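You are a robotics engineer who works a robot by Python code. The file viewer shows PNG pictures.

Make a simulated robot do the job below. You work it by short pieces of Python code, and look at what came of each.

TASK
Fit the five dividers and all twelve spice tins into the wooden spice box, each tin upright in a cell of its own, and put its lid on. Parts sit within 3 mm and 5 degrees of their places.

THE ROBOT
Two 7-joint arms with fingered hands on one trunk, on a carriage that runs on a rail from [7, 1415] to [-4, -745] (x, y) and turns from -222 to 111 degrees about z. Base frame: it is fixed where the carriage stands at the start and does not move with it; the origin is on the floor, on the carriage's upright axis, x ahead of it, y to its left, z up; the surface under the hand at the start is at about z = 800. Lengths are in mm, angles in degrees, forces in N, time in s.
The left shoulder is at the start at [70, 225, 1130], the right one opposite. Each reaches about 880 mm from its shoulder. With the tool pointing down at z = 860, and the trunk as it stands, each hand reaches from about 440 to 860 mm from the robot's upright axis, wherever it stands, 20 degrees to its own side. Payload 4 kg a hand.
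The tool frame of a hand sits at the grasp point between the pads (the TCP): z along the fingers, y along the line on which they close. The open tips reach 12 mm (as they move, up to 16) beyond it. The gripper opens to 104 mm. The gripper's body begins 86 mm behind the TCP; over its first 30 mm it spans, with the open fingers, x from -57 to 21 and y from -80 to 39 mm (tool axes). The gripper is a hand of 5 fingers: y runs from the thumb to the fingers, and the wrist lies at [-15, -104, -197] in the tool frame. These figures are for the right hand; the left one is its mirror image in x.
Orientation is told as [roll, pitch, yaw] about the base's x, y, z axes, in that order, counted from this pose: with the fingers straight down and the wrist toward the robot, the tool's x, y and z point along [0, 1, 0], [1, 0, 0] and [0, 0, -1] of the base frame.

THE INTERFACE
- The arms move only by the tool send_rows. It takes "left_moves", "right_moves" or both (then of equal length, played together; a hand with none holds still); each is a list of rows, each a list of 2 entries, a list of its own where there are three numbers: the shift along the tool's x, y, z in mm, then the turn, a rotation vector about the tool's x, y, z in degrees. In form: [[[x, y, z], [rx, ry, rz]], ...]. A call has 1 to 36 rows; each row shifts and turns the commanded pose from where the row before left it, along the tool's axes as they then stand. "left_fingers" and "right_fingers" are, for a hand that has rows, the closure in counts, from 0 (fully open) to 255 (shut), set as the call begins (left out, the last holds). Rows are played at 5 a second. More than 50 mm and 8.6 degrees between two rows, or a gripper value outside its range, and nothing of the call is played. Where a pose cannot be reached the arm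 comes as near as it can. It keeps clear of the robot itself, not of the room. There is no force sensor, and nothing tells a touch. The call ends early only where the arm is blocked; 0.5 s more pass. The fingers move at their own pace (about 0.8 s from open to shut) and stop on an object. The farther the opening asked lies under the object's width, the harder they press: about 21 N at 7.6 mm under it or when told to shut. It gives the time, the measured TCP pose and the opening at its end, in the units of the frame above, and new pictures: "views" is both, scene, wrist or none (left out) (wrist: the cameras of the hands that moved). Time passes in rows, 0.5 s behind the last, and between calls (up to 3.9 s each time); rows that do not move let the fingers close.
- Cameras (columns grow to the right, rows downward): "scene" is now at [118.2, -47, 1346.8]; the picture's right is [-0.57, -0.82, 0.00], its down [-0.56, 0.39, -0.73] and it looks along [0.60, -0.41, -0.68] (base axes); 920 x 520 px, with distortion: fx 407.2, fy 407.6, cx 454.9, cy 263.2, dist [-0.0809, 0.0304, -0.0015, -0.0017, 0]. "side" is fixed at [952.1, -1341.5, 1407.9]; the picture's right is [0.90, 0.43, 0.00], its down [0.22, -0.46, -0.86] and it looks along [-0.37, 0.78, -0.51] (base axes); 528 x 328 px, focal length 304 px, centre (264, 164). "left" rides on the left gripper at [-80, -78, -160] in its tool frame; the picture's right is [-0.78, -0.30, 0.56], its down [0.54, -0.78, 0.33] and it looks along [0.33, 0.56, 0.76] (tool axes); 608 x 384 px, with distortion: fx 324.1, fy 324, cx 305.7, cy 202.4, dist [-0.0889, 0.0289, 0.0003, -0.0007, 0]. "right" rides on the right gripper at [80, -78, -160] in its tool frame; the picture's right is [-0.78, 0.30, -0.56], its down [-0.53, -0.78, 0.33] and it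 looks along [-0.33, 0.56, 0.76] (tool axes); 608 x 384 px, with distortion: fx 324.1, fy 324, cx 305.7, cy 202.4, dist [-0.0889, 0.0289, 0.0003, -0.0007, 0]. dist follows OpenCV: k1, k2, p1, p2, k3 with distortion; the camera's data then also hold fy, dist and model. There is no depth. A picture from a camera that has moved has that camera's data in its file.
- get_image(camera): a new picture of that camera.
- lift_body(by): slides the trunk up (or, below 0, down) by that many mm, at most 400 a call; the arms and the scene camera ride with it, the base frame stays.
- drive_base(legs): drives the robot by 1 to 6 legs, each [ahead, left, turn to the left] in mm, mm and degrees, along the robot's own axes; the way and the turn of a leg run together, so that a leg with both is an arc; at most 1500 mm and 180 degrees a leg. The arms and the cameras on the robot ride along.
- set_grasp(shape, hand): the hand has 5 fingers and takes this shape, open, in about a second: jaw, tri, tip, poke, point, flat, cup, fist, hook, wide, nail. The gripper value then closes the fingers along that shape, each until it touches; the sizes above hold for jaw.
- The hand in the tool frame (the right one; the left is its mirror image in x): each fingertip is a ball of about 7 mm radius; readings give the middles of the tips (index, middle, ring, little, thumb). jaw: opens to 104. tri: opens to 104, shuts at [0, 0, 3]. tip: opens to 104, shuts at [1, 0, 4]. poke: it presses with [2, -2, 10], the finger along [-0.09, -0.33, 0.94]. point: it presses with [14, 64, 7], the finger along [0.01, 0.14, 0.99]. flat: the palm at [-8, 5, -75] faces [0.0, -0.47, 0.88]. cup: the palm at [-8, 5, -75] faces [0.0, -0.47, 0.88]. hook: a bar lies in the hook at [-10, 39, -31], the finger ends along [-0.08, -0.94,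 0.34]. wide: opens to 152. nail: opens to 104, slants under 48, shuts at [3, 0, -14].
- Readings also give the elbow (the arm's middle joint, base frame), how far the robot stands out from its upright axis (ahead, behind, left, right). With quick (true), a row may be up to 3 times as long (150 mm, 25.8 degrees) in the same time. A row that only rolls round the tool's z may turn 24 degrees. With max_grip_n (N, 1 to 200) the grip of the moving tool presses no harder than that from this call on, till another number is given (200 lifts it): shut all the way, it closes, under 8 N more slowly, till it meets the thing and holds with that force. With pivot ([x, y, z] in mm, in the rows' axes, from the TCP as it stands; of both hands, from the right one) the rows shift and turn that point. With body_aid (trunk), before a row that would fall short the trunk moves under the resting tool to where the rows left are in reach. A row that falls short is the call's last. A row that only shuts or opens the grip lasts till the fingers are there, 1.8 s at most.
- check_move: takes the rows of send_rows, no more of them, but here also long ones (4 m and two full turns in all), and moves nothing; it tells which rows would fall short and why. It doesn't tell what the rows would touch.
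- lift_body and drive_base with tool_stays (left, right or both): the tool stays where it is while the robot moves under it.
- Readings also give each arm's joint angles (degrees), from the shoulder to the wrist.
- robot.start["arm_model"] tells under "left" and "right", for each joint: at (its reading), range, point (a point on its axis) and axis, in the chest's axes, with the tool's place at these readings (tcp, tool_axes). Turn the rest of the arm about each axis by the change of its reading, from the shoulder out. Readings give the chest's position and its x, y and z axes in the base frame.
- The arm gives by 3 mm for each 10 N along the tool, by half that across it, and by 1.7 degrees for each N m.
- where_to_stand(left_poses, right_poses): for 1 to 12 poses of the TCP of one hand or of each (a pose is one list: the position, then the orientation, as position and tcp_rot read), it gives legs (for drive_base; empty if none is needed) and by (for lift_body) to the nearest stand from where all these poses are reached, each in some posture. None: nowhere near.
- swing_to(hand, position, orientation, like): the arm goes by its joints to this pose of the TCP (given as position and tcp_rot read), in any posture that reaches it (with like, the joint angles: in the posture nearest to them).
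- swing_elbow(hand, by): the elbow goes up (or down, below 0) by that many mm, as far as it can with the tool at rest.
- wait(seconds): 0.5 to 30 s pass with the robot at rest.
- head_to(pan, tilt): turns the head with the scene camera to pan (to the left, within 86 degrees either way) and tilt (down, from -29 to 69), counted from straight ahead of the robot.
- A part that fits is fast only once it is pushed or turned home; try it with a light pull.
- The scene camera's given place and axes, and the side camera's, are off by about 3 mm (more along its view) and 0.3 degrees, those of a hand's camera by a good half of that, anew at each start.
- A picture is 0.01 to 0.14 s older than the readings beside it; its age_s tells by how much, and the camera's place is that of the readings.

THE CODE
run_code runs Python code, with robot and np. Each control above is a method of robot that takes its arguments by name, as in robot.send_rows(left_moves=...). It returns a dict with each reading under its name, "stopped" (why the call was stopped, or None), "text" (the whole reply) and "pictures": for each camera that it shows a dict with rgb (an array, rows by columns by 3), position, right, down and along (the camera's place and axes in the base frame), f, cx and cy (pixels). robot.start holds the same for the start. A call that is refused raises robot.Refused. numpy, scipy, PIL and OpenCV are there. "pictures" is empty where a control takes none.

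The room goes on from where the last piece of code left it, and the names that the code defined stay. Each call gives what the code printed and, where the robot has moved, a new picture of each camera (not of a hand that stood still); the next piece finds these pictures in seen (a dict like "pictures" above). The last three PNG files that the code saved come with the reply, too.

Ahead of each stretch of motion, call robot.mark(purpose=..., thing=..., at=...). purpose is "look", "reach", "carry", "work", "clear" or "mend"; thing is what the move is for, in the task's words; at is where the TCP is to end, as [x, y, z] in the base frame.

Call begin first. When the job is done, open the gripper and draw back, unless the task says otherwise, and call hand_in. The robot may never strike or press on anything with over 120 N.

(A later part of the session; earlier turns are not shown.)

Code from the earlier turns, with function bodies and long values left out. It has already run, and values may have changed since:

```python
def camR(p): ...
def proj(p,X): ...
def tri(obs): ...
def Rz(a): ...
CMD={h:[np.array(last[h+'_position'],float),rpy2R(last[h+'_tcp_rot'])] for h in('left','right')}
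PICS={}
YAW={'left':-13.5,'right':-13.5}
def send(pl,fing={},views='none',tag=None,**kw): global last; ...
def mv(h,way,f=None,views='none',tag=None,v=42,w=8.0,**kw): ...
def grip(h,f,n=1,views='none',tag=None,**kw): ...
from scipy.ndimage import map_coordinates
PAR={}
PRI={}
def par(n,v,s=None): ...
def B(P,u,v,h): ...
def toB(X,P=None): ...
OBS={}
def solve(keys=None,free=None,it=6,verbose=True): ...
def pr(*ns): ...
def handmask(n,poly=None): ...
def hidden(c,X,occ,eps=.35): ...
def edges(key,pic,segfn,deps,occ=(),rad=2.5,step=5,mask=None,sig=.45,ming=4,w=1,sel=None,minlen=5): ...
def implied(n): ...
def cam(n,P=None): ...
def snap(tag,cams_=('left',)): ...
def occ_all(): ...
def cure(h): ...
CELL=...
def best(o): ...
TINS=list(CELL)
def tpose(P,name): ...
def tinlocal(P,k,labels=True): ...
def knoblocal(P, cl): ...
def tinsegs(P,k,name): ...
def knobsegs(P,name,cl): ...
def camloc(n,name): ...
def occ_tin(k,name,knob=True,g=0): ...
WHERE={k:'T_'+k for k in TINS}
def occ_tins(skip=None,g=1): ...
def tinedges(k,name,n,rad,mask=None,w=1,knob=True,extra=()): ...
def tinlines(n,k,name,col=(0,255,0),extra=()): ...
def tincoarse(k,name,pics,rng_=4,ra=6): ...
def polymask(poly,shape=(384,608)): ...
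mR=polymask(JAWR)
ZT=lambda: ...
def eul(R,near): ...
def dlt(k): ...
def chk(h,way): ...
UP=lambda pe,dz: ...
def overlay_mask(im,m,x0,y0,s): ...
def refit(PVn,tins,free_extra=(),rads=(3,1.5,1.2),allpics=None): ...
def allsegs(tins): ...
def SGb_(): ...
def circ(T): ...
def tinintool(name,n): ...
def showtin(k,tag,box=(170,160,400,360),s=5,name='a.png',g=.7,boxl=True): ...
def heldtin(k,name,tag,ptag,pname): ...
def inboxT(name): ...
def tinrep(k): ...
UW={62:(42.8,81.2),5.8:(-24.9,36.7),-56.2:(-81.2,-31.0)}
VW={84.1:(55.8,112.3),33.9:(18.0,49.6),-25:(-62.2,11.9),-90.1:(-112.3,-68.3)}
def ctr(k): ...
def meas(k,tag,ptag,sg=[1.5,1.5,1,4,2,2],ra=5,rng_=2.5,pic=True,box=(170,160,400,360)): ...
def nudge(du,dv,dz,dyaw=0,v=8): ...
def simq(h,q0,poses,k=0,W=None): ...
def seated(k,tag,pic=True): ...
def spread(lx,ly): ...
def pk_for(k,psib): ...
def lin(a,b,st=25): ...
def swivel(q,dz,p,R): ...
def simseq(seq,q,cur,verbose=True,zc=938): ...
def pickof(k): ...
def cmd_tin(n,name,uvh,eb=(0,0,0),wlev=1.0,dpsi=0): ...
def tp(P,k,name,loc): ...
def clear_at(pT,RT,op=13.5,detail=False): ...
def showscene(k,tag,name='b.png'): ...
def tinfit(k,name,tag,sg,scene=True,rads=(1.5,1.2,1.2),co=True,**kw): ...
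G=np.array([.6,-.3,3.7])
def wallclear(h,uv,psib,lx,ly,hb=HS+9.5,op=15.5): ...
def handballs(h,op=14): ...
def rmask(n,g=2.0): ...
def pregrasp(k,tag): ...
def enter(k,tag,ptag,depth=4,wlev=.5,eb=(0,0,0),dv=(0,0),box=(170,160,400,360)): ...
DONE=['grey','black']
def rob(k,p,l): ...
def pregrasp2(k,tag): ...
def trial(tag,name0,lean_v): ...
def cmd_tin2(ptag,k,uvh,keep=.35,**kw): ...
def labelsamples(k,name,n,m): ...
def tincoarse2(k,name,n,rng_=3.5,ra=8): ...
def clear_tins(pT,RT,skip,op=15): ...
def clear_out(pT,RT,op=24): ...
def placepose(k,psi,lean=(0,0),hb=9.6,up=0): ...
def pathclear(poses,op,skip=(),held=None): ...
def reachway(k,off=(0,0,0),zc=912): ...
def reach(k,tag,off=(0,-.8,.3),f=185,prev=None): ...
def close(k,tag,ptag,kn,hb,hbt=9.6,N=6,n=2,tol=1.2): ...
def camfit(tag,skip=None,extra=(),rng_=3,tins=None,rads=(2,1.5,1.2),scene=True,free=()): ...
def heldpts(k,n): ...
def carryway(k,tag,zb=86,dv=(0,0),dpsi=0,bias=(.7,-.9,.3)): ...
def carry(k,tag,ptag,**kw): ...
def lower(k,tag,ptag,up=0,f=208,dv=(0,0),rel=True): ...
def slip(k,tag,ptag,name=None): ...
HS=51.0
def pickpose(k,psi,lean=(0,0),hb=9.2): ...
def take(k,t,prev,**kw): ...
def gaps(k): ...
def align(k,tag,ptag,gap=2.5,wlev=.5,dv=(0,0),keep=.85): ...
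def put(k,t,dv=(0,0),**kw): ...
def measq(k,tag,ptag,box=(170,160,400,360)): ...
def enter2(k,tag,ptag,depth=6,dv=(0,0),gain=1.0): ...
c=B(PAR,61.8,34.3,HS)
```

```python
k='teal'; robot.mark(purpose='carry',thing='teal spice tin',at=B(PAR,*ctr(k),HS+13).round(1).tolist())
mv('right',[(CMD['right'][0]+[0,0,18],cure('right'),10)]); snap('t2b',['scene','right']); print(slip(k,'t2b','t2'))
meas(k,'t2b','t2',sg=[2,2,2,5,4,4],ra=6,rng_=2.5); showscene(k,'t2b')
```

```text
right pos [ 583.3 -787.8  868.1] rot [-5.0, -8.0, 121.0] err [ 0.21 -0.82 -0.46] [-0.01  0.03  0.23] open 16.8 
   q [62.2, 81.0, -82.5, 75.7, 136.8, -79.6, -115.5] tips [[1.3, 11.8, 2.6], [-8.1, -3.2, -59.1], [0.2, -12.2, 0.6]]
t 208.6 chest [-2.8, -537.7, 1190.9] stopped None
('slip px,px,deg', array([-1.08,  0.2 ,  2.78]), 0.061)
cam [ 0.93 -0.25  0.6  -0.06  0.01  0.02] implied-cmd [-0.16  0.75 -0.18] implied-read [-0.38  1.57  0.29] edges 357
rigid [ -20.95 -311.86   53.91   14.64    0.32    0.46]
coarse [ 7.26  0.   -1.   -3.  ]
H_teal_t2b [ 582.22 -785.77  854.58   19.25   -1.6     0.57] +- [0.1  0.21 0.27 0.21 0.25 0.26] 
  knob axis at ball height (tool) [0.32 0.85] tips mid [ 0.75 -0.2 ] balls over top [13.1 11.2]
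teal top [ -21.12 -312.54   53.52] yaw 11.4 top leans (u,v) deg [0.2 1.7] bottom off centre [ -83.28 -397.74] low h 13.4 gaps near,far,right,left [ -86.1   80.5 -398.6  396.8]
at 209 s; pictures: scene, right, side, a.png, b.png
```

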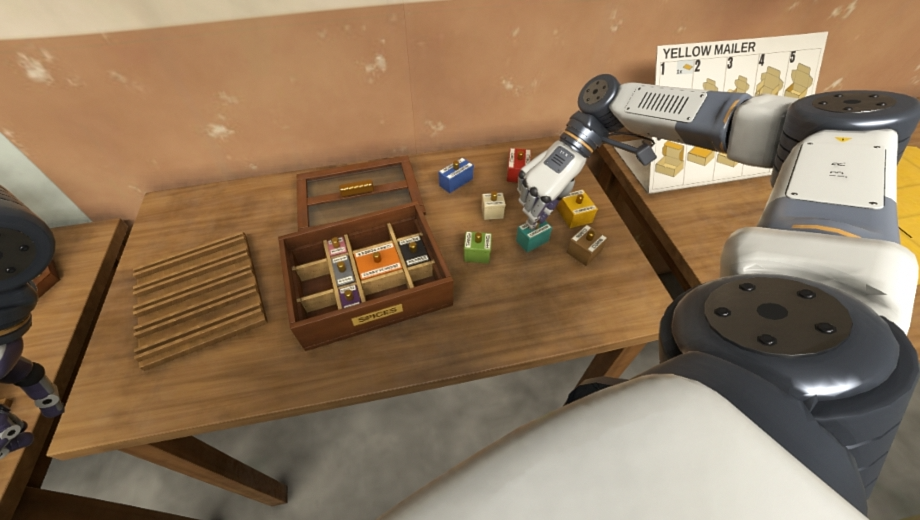

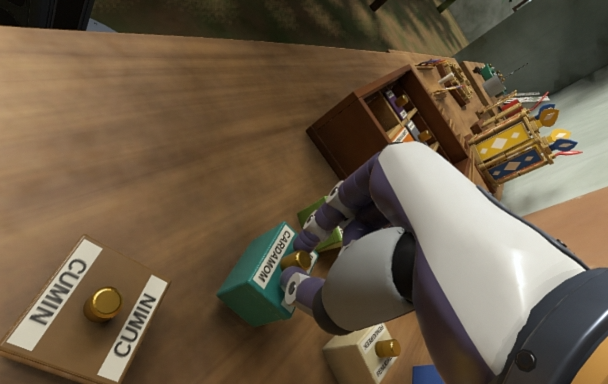

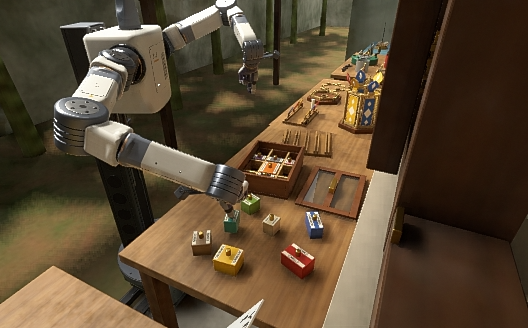

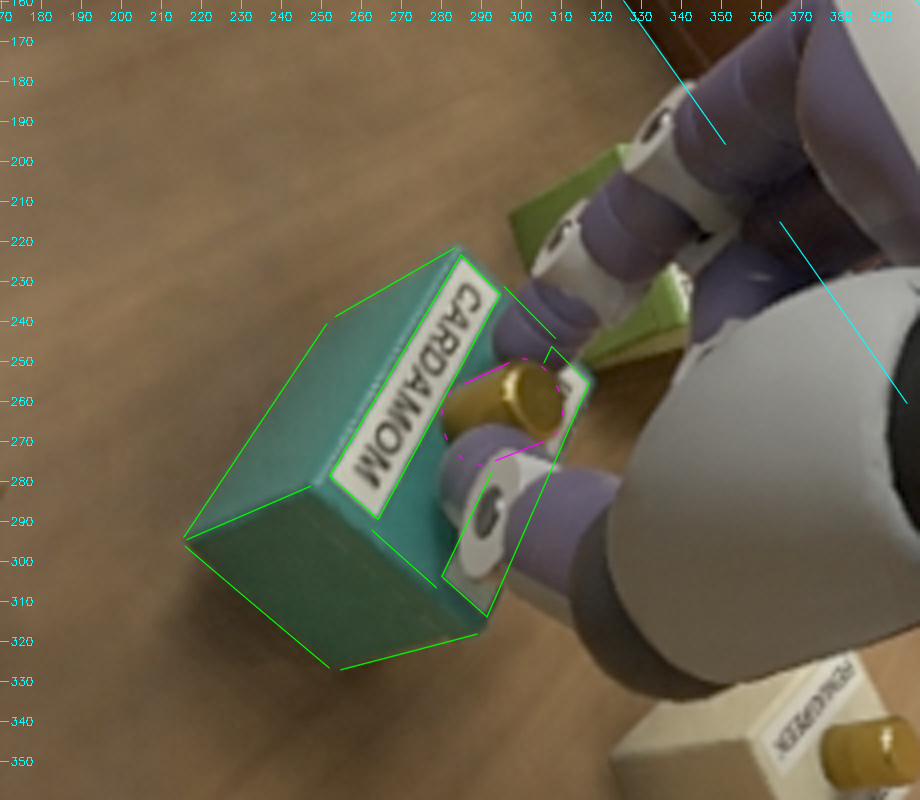

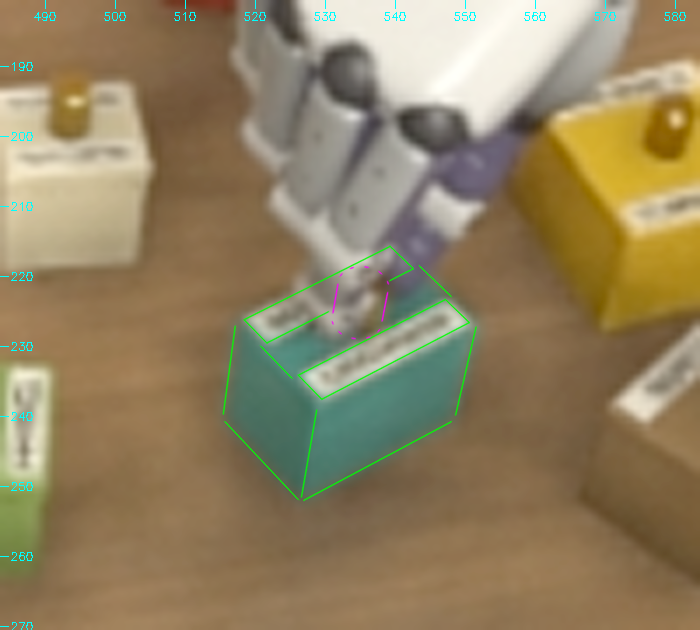

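```python
carry('teal','t3','t2b',bias=(.3,-.3,.3))
```

```text
rows 16 margin 27 elbow z 1123 [ -5.5  -8.7 109.5] hand clear 31.0 tin clear [37, 37, 37, 38, 43, 43, 39, 39, 32, 33, 34, 34, 25, 13, 13, 13, 14, 19, 22, 23, 25, 21, 21, 21, 18, 14, 10, 8, 8, 8, 8, 8]
right pos [ 610.1 -382.3  909.7] rot [-5.4, -8.4, 109.5] err [-0.97  0.32 -0.68] [-0.32 -0.04  0.04] open 17.3 
   q [76.4, 39.9, -84.8, 76.6, 117.2, -52.6, -63.4] tips [[1.3, 11.8, 2.6], [-8.1, -3.2, -59.1], [0.3, -11.9, 2.1]]
t 212.3 chest [-1.9, -537.8, 1189.2] stopped None
cam [-0.55  0.29 -0.25  0.08  0.05  0.08] implied-cmd [-1.21  0.12 -0.51] implied-read [-0.24 -0.21  0.17] edges 993
rigid [61.07 83.95 95.01 -0.16  0.3   0.96]
coarse [ 7.11 -0.5   2.    1.  ]
H_teal_t3 [ 609.25 -380.4   895.82    9.42    1.      1.44] +- [0.15 0.25 0.36 0.21 0.29 0.26] 
  knob axis at ball height (tool) [-0.16  1.6 ] tips mid [ 0.8  -0.05] balls over top [12.9 10.5]
teal top [61.2  85.3  94.76] yaw 1.5 top leans (u,v) deg [ 1.5 -1. ] bottom off centre [-1.81  1.9 ] low h 54.7 gaps near,far,right,left [-0.5  3.1  3.4 -0.4]
('slip px,px,deg', array([-0.01,  0.27, -0.52]), 0.078)
at 212 s; pictures: scene, right, side, a.png, b.png
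```

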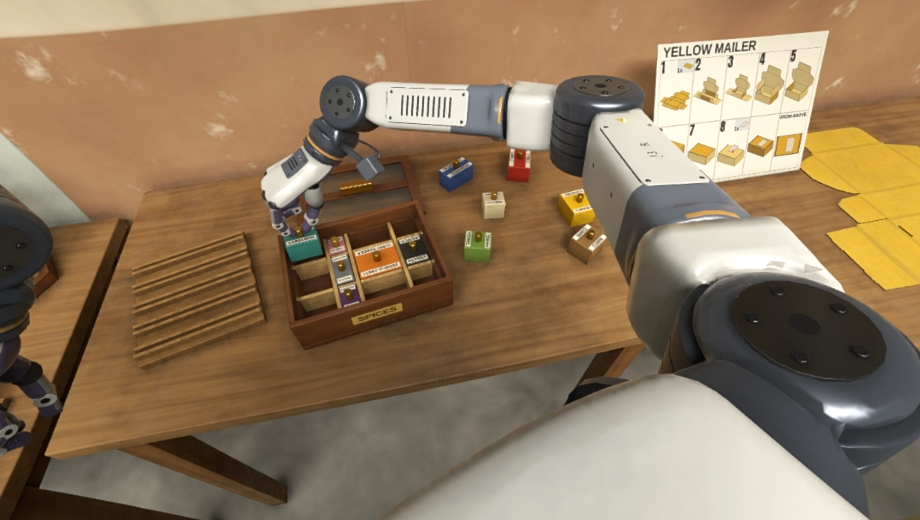

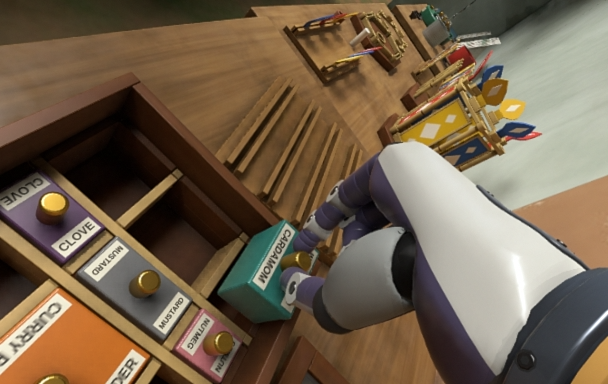

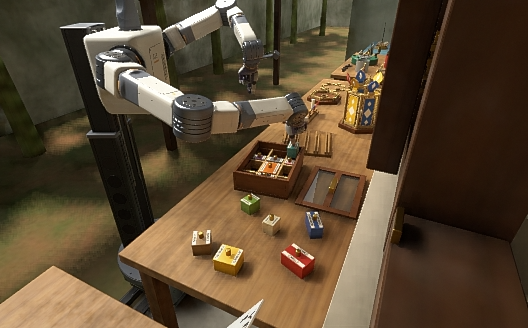

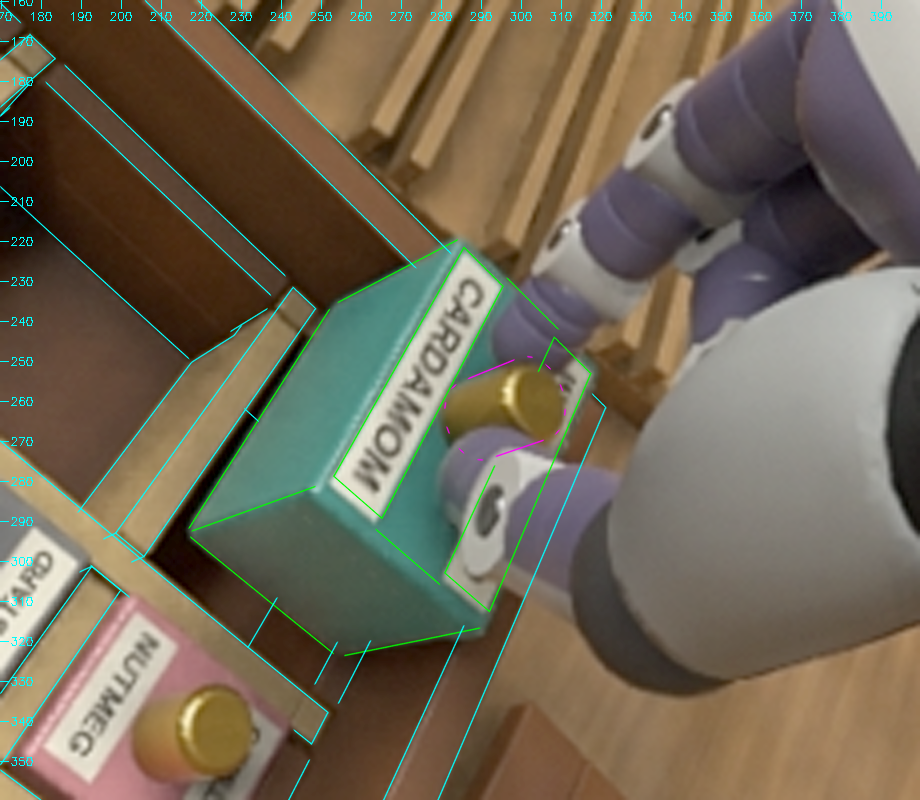

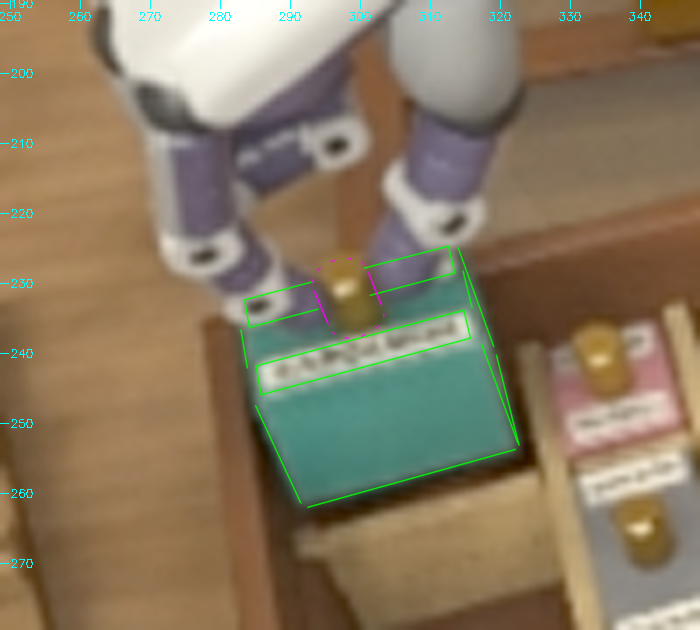

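```python
def labelfit(key,n,k,name,rad,m,w,oc):
    c=cam(n); p,R=tpose(PAR,name); sc=324/np.linalg.norm(p-c['position']) if 'right' in n else 407/np.linalg.norm(p-c['position'])
    a,b=PAR['S_'+k]/2; i1,i2,lw=PAR['tl']; L=[]; st=max(2.5,3/sc)
    for s in(1,-1):
        for t in np.linspace(-1,1,max(2,int((2*b-2*i1)/st)))*.85: L+=[(s,0,t,0),(s,1,t,0)]
        for f in([.25,.5,.75] if sc>1 else [.5]): L+=[(s,f,1,1),(s,f,-1,1)]
    L=np.array(L); 
    def pts(P,L):
        a,b=P['S_'+k]/2; i1,i2,lw=P['tl']; p,R=tpose(P,name)
        return np.c_[L[:,0]*(a-i2-L[:,1]*lw),L[:,2]*(b-i1),0*L[:,0]]@R.T+p
    X=pts(PAR,L); inw=np.where(L[:,3:4]==0,np.c_[L[:,0]*(2*L[:,1]-1),0*L[:,0],0*L[:,0]],np.c_[0*L[:,0],-L[:,2],0*L[:,0]])@R.T; tg3=np.cross(inw,R[:,2])
    uv=proj(c,X); cc=(X-c['position'])@camR(c).T; H_,W_=c['rgb'].shape[:2]
    ok=(uv[:,0]>5)&(uv[:,0]<W_-6)&(uv[:,1]>5)&(uv[:,1]<H_-6)&(np.hypot(cc[:,0],cc[:,1])<1.6*cc[:,2])
    ok[ok]=m[uv[ok,1].round().astype(int),uv[ok,0].round().astype(int)]==0; ok&=~hidden(c,X,oc)
    if not ok.any(): OBS.pop(key,None); return 0
    L,X,uv,inw,tg3=L[ok],X[ok],uv[ok],inw[ok],tg3[ok]
    tg=proj(c,X+tg3*.1)-uv; tg/=np.linalg.norm(tg,axis=1,keepdims=True); nn=np.c_[-tg[:,1],tg[:,0]]; nn*=np.sign(((proj(c,X+inw*.1)-uv)*nn).sum(1))[:,None]
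    im=c['rgb'].min(2).astype(np.float32); ds=np.arange(-rad-1,rad+1.01,.25); al=np.array([-1,0,1.])
    Q=uv[:,None,None,:]+ds[None,:,None,None]*nn[:,None,None,:]+al[None,None,:,None]*tg[:,None,None,:]
    prof=map_coordinates(im,[Q[...,1],Q[...,0]],order=3,mode='nearest').mean(2); g=prof[:,4:]-prof[:,:-4]; dd=ds[2:-2]
    ismax=np.zeros_like(g,bool); ismax[:,1:-1]=(g[:,1:-1]>=g[:,:-2])&(g[:,1:-1]>g[:,2:]); s_=np.where(ismax&(g>0),g*np.exp(-.5*(dd/(rad*1.0))**2),0); j=s_.argmax(1); ar=np.arange(len(j))
    good=(s_[ar,j]>0)&(g[ar,j]>5); j=np.clip(j,1,len(dd)-2); den=g[ar,j-1]-2*g[ar,j]+g[ar,j+1]; off=dd[j]+.125*(g[ar,j-1]-g[ar,j+1])/np.where(np.abs(den)<1e-6,-1,den)
    if not good.any(): OBS.pop(key,None); return 0
    L=L[good]; OBS[key]=dict(pic=n,fn=lambda P:pts(P,L),uv=(uv+nn*off[:,None])[good],n=nn[good],deps=[name,'S_'+k,'tg','tl','zt'],sig=.35,w=w*np.minimum(1,g[ar,j][good]/25)*np.where(L[:,3]==0,.5,1.2),c=2.5); return len(L)
def bodysegs(P,k,name):
    S=tinsegs(P,k,name); return S[[0,1,2,3,4,9,10,11,12,13]]
def tinedges(k,name,n,rad,mask=None,w=1,knob=True,extra=()):
    oc=occ_tins(k)+occ_all()+list(extra); dp=[name,'S_'+k,'tg','tl','zt']; mask=handmask(n) if mask is None else mask; own=occ_tin(k,name,g=1)
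    # body edges: keep clear of the box's own edges by a margin
    ocw=[(o,R,lo-[.9,.9,0],hi+[.9,.9,1.5]) for o,R,lo,hi in oc]
    a=edges(('t',name,n),n,lambda P:bodysegs(P,k,name),dp,ocw+own,rad,step=4,mask=mask,w=w*.6,minlen=4)
    labelfit(('l',name,n),n,k,name,rad+(.8 if 'right' in n else 0),mask,w,oc+own[1:])
    if knob:
        cl=camloc(n,name); edges(('k',name,n),n,lambda P:knobsegs(P,name,cl),[name,'tg','zt'],oc,rad,mask=mask,w=w*.5,minlen=.1)
    return a
# label geometry and tin sizes again, from all close pictures of tins that stood on the table
tabl=['g0','g1','k1','o1','p1','q1','t1']; order=['grey','black','orange','purple','pink','teal']; W0=dict(WHERE); keys=[]
for i,t in enumerate(tabl):
    gone=order[:max(0,i-1)]; n=t+':right'
    for k_ in TINS: WHERE[k_]=W0[k_] if k_ in gone else 'T_'+k_
    for k_ in TINS:
        if k_ not in gone: tinedges(k_,'T_'+k_,n,1.5,rmask(n) if t!='g0' else mR,1,knob=True)
    keys+=[x for x in OBS if OBS[x]['pic'] in(n,t+':scene') and not any(d[:2] in('H_','G_','P_','X_') for d in OBS[x]['deps'])]
WHERE.update(W0)
solve(keys,free=['tg','tl']+['S_'+k_ for k_ in TINS]+['T_'+k_ for k_ in TINS]+['n_'+t+':right' for t in tabl],it=3); pr('tg','tl'); print({k_:PAR['S_'+k_].round(1).tolist() for k_ in TINS})
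k='teal'; WHERE[k]='H_teal_t2b'; tinfit(k,'H_teal_t2b','t2b',[1,1,1,2,2,2],co=False)
meas(k,'t3','t2b',sg=[1.5,1.5,1,3,3,3],ra=0,rng_=0); showscene(k,'t3')
```

```text
median |r| 0.4794549230007049 n 9468
tg [38.97  6.38 14.36] +- [0.06 0.05 0.15]
tl [2.14 1.07 9.32] +- [0.04 0.04 0.03]
{'blue': [34.5, 70.2], 'red': [46.3, 70.3], 'orange': [58.3, 70.3], 'pink': [34.4, 28.5], 'purple': [46.3, 28.6], 'grey': [58.4, 28.4], 'teal': [34.4, 52.5], 'brown': [46.4, 52.2], 'yellow': [58.4, 53.4], 'cream': [35.2, 40.4], 'green': [46.6, 40.3], 'black': [58.2, 40.4]}
H_teal_t2b [ 582.29 -785.86  854.53   19.24   -1.22    0.62] +- [0.07 0.19 0.24 0.19 0.24 0.25] 
  knob axis at ball height (tool) [0.32 0.65] tips mid [ 0.75 -0.2 ] balls over top [13.  11.3]
cam [-0.39  0.28 -0.31  0.11  0.01  0.04] implied-cmd [-1.27  0.16 -0.4 ] implied-read [-0.3  -0.16  0.28] edges 971
rigid [61.04 83.89 95.06 -0.1   0.36  0.6 ]
coarse [6.97 0.   0.   0.  ]
H_teal_t3 [ 609.23 -381.4   896.07    9.83    2.94    1.31] +- [0.11 0.22 0.3  0.18 0.22 0.25] 
  knob axis at ball height (tool) [0.24 0.2 ] tips mid [ 0.8  -0.05] balls over top [12.4 10.7]
teal top [61.04 84.31 95.  ] yaw 2.0 top leans (u,v) deg [ 1.4 -2.9] bottom off centre [-1.91  2.23] low h 54.4 gaps near,far,right,left [-0.8  3.   3.7 -0.8]
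at 212 s; pictures: a.png, b.png
```

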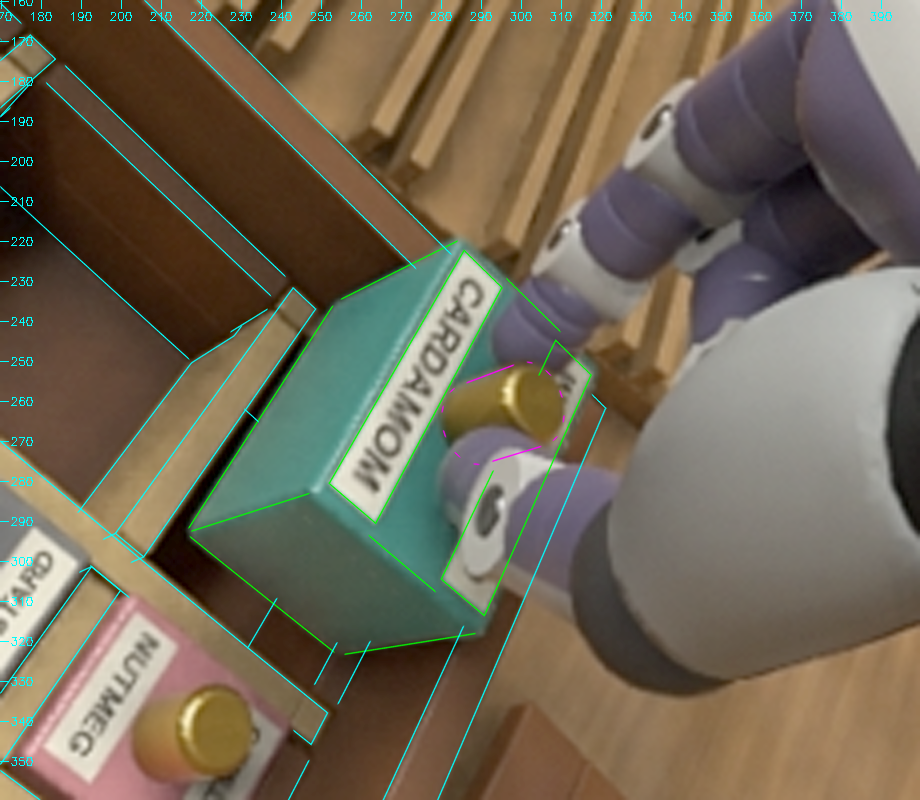

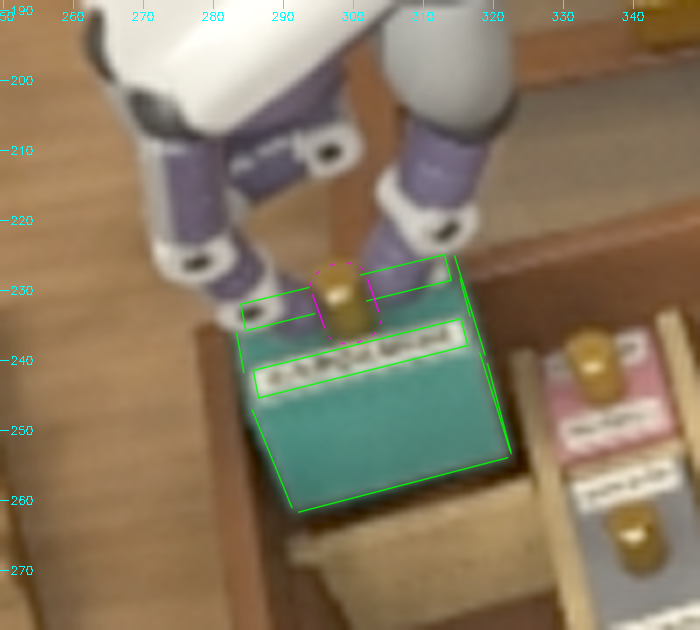

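```python
for k_ in TINS:
    u,v=CELL[k_]; par('S_'+k_,[{62:34.4,5.8:58.3,-56.2:46.3}[u],{84.1:52.4,33.9:28.45,-25:70.3,-90.1:40.4}[v]],.15)
def measq(k,tag,ptag,box=(170,160,400,360)):
    s=slip(k,tag,ptag); print(s); big=max(np.abs(s[1][:2]).max(),abs(s[1][2])*.5)
    if big<.12: meas(k,tag,ptag,sg=[.5,.5,.5,1,.7,.7],ra=0,rng_=0,box=box)
    elif big<.75: meas(k,tag,ptag,sg=[1,1,1,2,2,2],ra=0,rng_=0,box=box)
    else: meas(k,tag,ptag,sg=[2,2,2,4,6,6],ra=3,rng_=1.5,box=box)
    return big
align('teal','t4','t3',wlev=.9,gap=3)
```

```text
step [ 0.5  0.3 -7.2] [-0.7  2.8 -1.9]
right pos [ 611.5 -382.2  904.8] rot [-6.4, -5.8, 107.5] err [-0.09  0.15  1.58] [-0.04 -0.23 -0.1 ] open 17.3 
   q [77.5, 39.9, -87.0, 78.4, 113.0, -50.3, -58.5] tips [[1.3, 11.8, 2.6], [-8.1, -3.2, -59.1], [0.3, -11.9, 2.1]]
t 213.2 chest [-1.7, -538.0, 1189.2] stopped None
('slip px,px,deg', array([-0.02, -0.05, -0.01]), 0.012)
cam [-0.73  0.66 -0.96  0.25 -0.1   0.07] implied-cmd [-1.05 -0.69  0.57] implied-read [-0.96 -0.84 -1.02] edges 1043
rigid [62.04 83.06 88.77 -0.01  0.09 -0.51]
coarse [8.9 0.  0.  0. ]
H_teal_t4 [ 610.38 -382.45  889.72    7.9     0.63    0.22] +- [0.11 0.17 0.26 0.19 0.22 0.23] 
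  knob axis at ball height (tool) [0.21 0.23] tips mid [ 0.8  -0.05] balls over top [12.5 10.9]
teal top [62.03 83.12 88.65] yaw 0.0 top leans (u,v) deg [ 0.2 -0.6] bottom off centre [-0.12 -0.51] low h 49.3 gaps near,far,right,left [1.9 2.1 1.5 2.6]
at 213 s; pictures: scene, right, side, a.png, b.png
```

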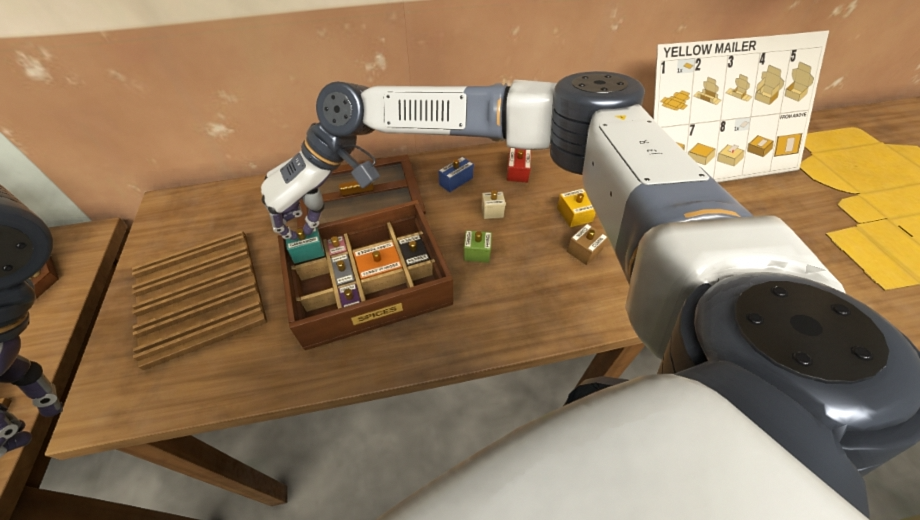

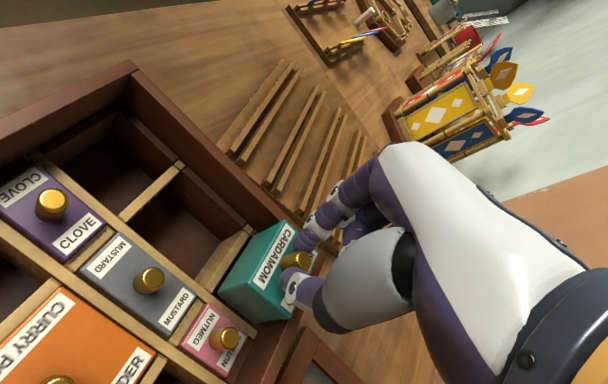

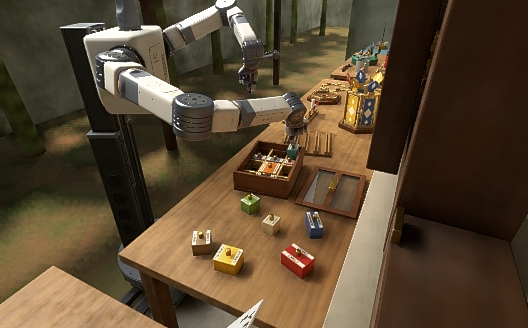

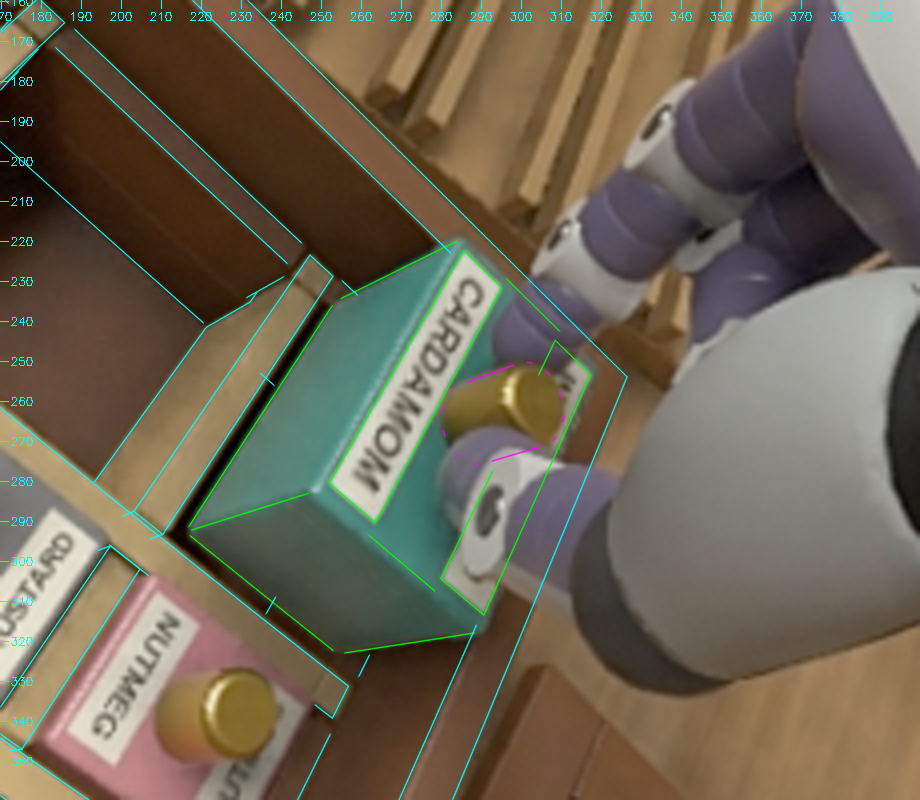

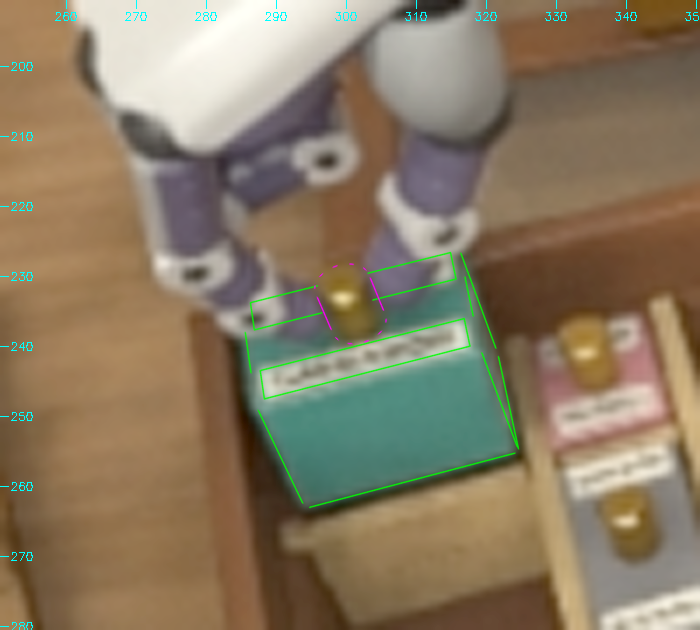

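```python
pi,Ri=implied('t4:right')
for nm,a_,b_ in[('idx DIP',(311,223),(286.3,236)),('idx PIP',(335,191),(278.3,229.5)),('thumb IP',(292,287.5),(314,224))]:
    X=tri([(cam('t4:right'),a_),(cam('t4:scene'),b_)]); print(nm,(Ri.T@(X[0]-pi)).round(1),'seated, in box',(toB(X[0])-[0,0,88.65-HS]).round(1))
ok=enter2('teal','t5','t4',dv=(0,-.1)); print(ok)
pi,Ri=implied('t5:right')
for up in(0,2,4,6): print(up,[clear_at(pi+[0,0,HS+up-inboxT(WHERE['teal'])[0][2]],Ri,op,True) for op in(15,18,20)])
```

```text
idx DIP [ 5.6 22.8 -4.7] seated, in box [ 52.3 103.4  71.5]
idx PIP [ 11.5  31.8 -31.9] seated, in box [ 42.6 108.   98.7]
thumb IP [  8.4 -23.5 -15.8] seated, in box [56.4 56.3 77.3]
step [0.1 0.4] -10.1 -0.0
right pos [ 612.8 -383.   893.1] rot [-6.4, -5.8, 107.5] err [ 1.21 -0.65 -0.03] [-0.04 -0.23 -0.1 ] open 17.3 
   q [76.4, 39.5, -86.8, 77.4, 112.9, -49.9, -59.4] tips [[1.3, 11.8, 2.6], [-8.1, -3.2, -59.1], [0.3, -11.9, 2.1]]
t 214.3 chest [-1.9, -538.0, 1189.2] stopped None
('slip px,px,deg', array([-0.09, -0.27,  0.03]), 0.032)
cam [ 0.1   0.28 -0.26  0.11 -0.01  0.05] implied-cmd [ 0.47 -0.08  0.59] implied-read [-0.74  0.57  0.62] edges 1013
rigid [63.64 83.51 78.59 -0.1   0.14 -0.61]
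coarse [8.02 0.   0.   0.  ]
H_teal_t5 [ 611.93 -381.46  879.2     8.05    1.16    0.46] +- [0.13 0.23 0.33 0.2  0.29 0.27] 
  knob axis at ball height (tool) [0.04 0.47] tips mid [ 0.8  -0.05] balls over top [12.8 11.4]
teal top [63.7  83.89 78.14] yaw 0.2 top leans (u,v) deg [ 0.5 -1.2] bottom off centre [1.39 0.63] low h 38.5 gaps near,far,right,left [3.3 0.5 2.6 1.4]
slip 0.27, z lag change -1.6
True
0 [(np.float64(7.2), [-4.0, 28.0, -6.0]), (np.float64(4.4), [-4.0, 31.0, -6.0]), (np.float64(2.8), [-4.0, 33.0, -6.0])]
2 [(np.float64(7.8), [-4.0, 28.0, -6.0]), (np.float64(5.3), [2.0, 25.0, -10.0]), (np.float64(3.7), [2.0, 26.0, -7.0])]
4 [(np.float64(8.7), [2.0, 22.0, -10.0]), (np.float64(6.2), [2.0, 24.0, -7.0]), (np.float64(4.5), [2.0, 26.0, -7.0])]
6 [(np.float64(9.5), [2.0, 21.0, -7.0]), (np.float64(7.0), [2.0, 23.0, -5.0]), (np.float64(5.3), [2.0, 25.0, -5.0])]
at 214 s; pictures: scene, right, side, a.png, b.png
```

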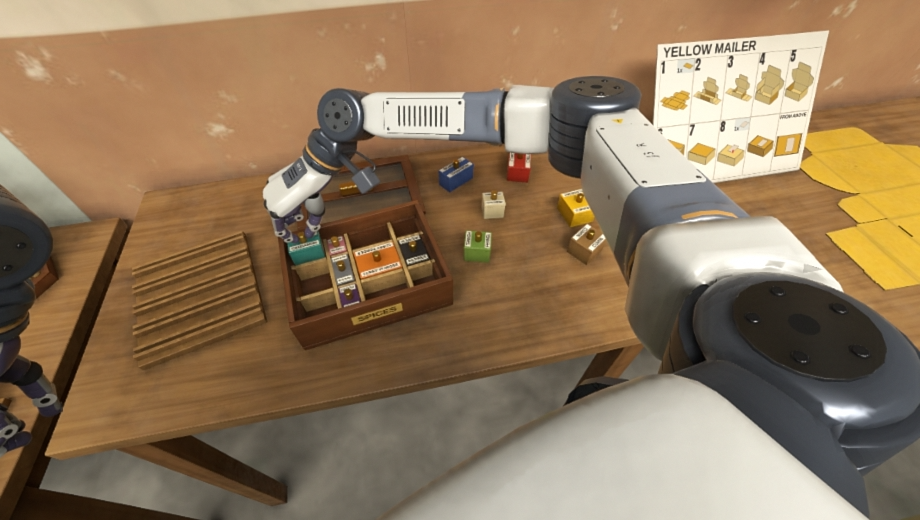

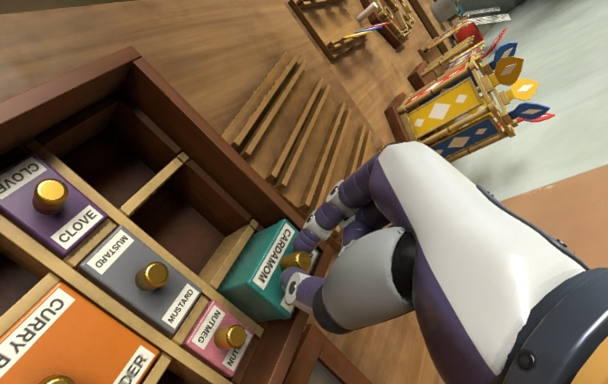

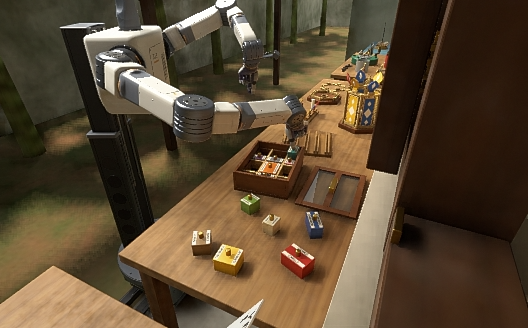

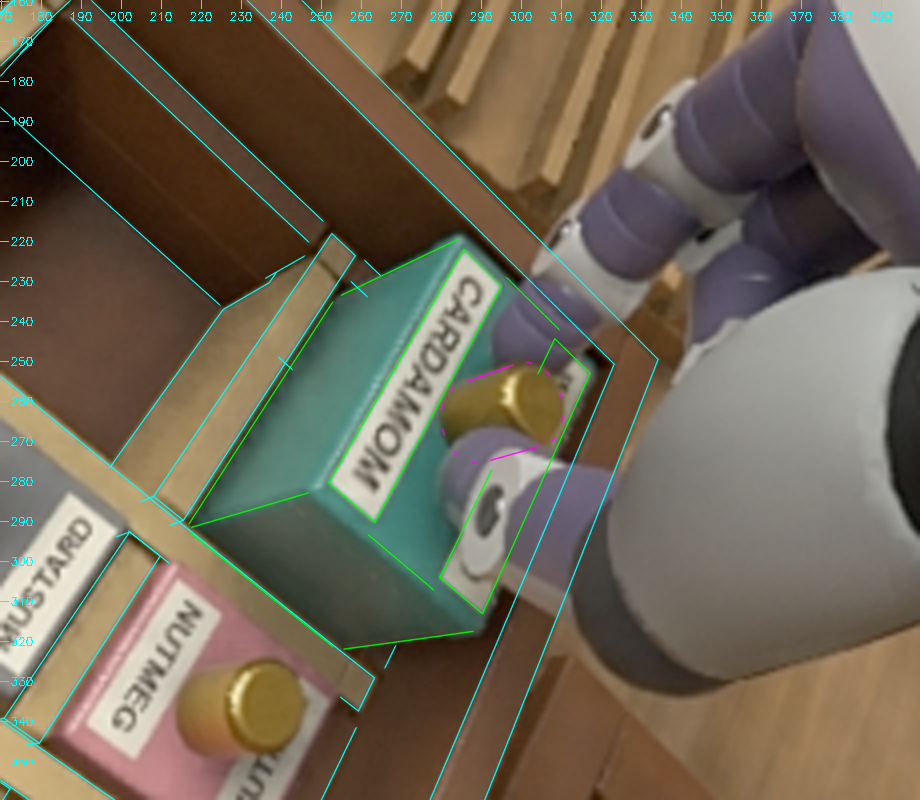

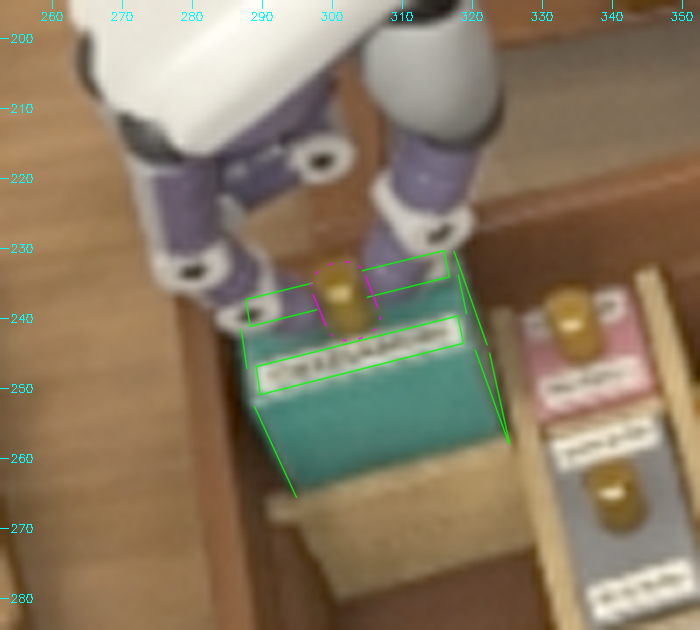

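```python
lower('teal','t6','t5',up=.5,f=204,dv=(0,-.6))
```

```text
step [ -1.   -0.7 -26.6] wall (np.float64(11.2), [-4.0, 24.0, -6.0]) (np.float64(5.9), [-4.0, 30.0, -6.0])
right pos [ 610.5 -384.2  868.7] rot [-6.4, -5.8, 107.5] err [-0.1  -1.12  2.21] [-0.04 -0.23 -0.1 ] open 17.3 
   q [74.1, 38.9, -87.7, 76.2, 113.2, -47.8, -61.8] tips [[1.3, 11.8, 2.6], [-8.1, -3.2, -59.1], [0.3, -11.9, 2.1]]
t 215.6 chest [-2.8, -539.1, 1189.9] stopped None
('slip px,px,deg', array([0.05, 0.23, 0.17]), 0.034)
cam [-0.17  0.93 -0.37  0.09 -0.02 -0.02] implied-cmd [-0.24 -0.73  1.18] implied-read [-0.14  0.4  -1.02] edges 964
rigid [61.84 82.74 52.1   0.24  0.39 -1.08]
coarse [8.66 0.   0.   0.  ]
H_teal_t6 [ 610.36 -382.87  853.28    8.01    1.26   -0.16] +- [0.17 0.33 0.45 0.26 0.4  0.57] 
  knob axis at ball height (tool) [0.05 0.4 ] tips mid [ 0.8  -0.05] balls over top [12.7 11.3]
teal top [61.96 82.71 52.22] yaw 0.1 top leans (u,v) deg [-0.2 -1.3] bottom off centre [ 0.06 -0.49] low h 12.6 gaps near,far,right,left [2.  1.9 1.5 2.5]
right pos [ 610.3 -384.2  869. ] rot [-6.4, -5.8, 107.5] err [-0.3  -1.12  2.51] [-0.04 -0.23 -0.1 ] open 18.4 
   q [74.1, 38.9, -87.7, 76.2, 113.2, -47.8, -61.7] tips [[1.7, 12.7, 3.4], [-8.1, -3.2, -59.1], [0.9, -14.4, 1.3]]
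t 216.2 chest [-2.7, -539.1, 1189.9] stopped None
cam [-0.45  0.78 -0.1   0.08 -0.02  0.01] implied-cmd [-0.6  -0.58  1.08] implied-read [-0.29  0.54 -1.43] edges 955
coarse [ 8.47  0.    0.5  -1.  ]
P_teal [ 610.07 -382.49  852.32    8.29    1.49    0.55] +- [0.19 0.36 0.48 0.28 0.39 0.54] 
  knob axis at ball height (tool) [-0.22  0.51] tips mid [ 1.3  -0.85] balls over top [12.7 12.8]
teal top [61.72 83.12 51.26] yaw 0.4 top leans (u,v) deg [ 0.6 -1.5] bottom off centre [-0.65  0.08] low h 11.5 gaps near,far,right,left [1.2 2.5 2.  1.8]
at 216 s; pictures: scene, right, side, a.png
```

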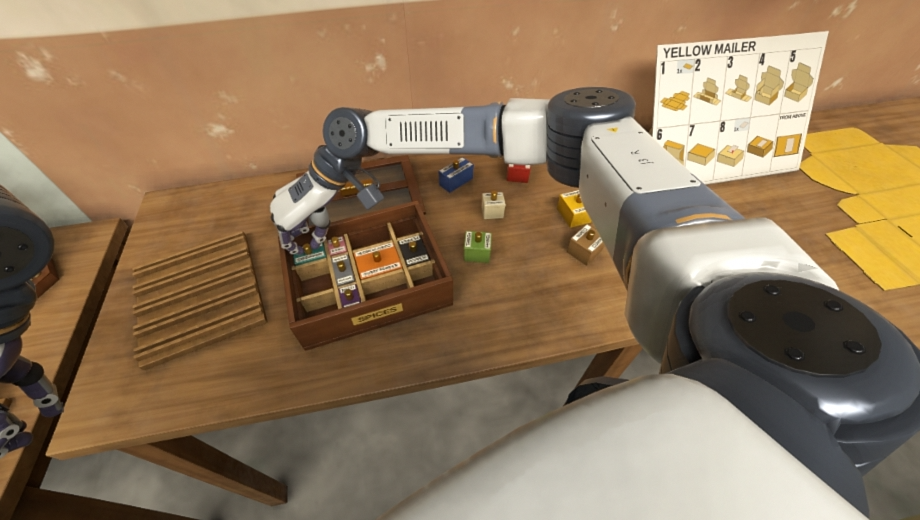

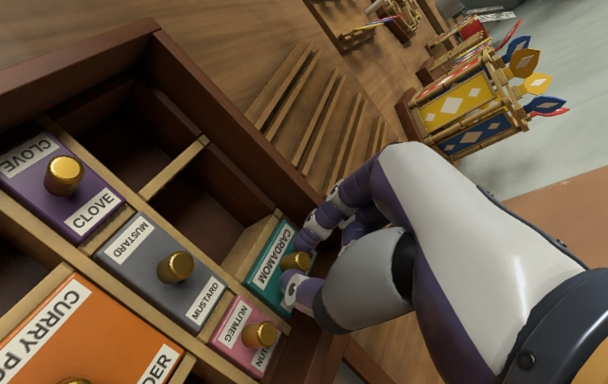

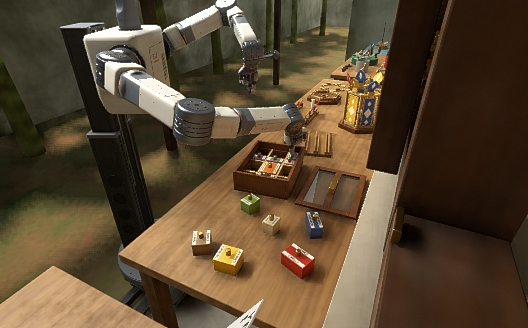

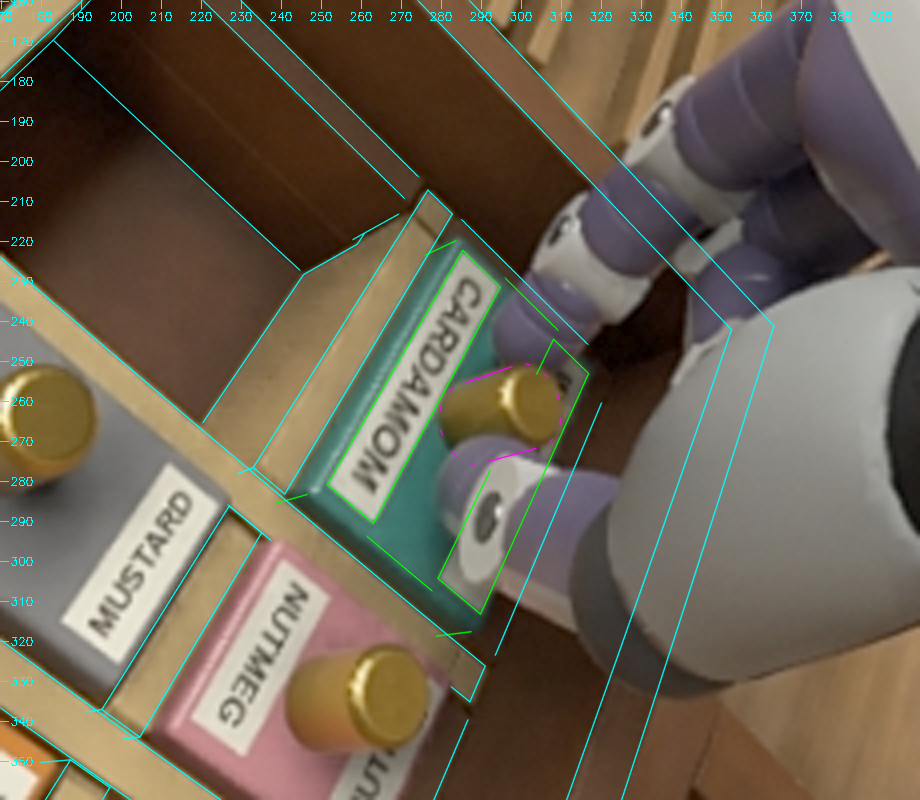

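```python
def close(k,tag,ptag,kn,hb,hbt=9.6,N=6,n=2,tol=1.4):
    pi,Ri=implied(ptag+':right'); d=Ri@np.r_[kn[:2]-G[:2],0]; d[2]-=np.clip(hb-hbt,-3,1.5)
    if abs(kn[0]-G[0])>tol or abs(kn[1]-G[1])>2.4 or not 7.6<hb<11.6:
        print('shift',d.round(1)); send({'right':([(CMD['right'][0]+d,CMD['right'][1])],YAW['right'])})
    grip('right',255,n=n,max_grip_n=N); snap(tag,['scene','right']); n_=tag+':right'
    PAR['n_'+n_]=PAR['n_'+ptag+':right'].copy(); PRI['n_'+n_]=(PAR['n_'+n_].copy(),np.array([.4,.4,.4,.06,.06,.06]))
    camfit(tag,k,rng_=None); t=PAR['T_'+k]; par('G_'+k,[t[0],t[1],ZT(),t[2],0,0])
    tinfit(k,'G_'+k,tag,[3,3,.3,5,2,2],ra=12); print('moved',(PAR['G_'+k][[0,1,3]]-t).round(1)); showtin(k,tag,(170,160,400,360),4)
kn,hb=reach('blue','b1',prev='teal',f=190,off=(0,-.8,.5))
```

```text
rows 14 margin 39 elbow z 1118 clear [5, 6, 11, 17, 19, 23, 21, 22, 22, 24, 27, 32, 37, 44, 51, 58, 66, 74, 86, 100, 97, 96, 92, 84, 81, 77, 75, 73]
right pos [ 791.1 -685.5  853.3] rot [-19.8, -0.3, 95.3] err [-0.55  0.8  -0.11] [0.28 0.23 0.21] open 26.2 
   q [67.8, 56.1, -78.0, 49.5, 124.5, -56.3, -100.3] tips [[0.3, 20.3, 3.4], [-9.3, -4.6, -48.2], [-0.3, -20.6, 3.6]]
t 219.3 chest [-3.3, -538.6, 1191.5] stopped None
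cam [ 0.08 -0.81 -1.57  0.01  0.1   0.05] implied-cmd [-1.53  0.21  1.32] implied-read [-0.98 -0.59  1.43] edges 207
blue [ 792.27 -685.64   30.14] [34.45 70.33] knob in tool [-1.04  0.12] balls over top 11.5 [11.5 11.2]
at 219 s; pictures: scene, right, side, a.png
```

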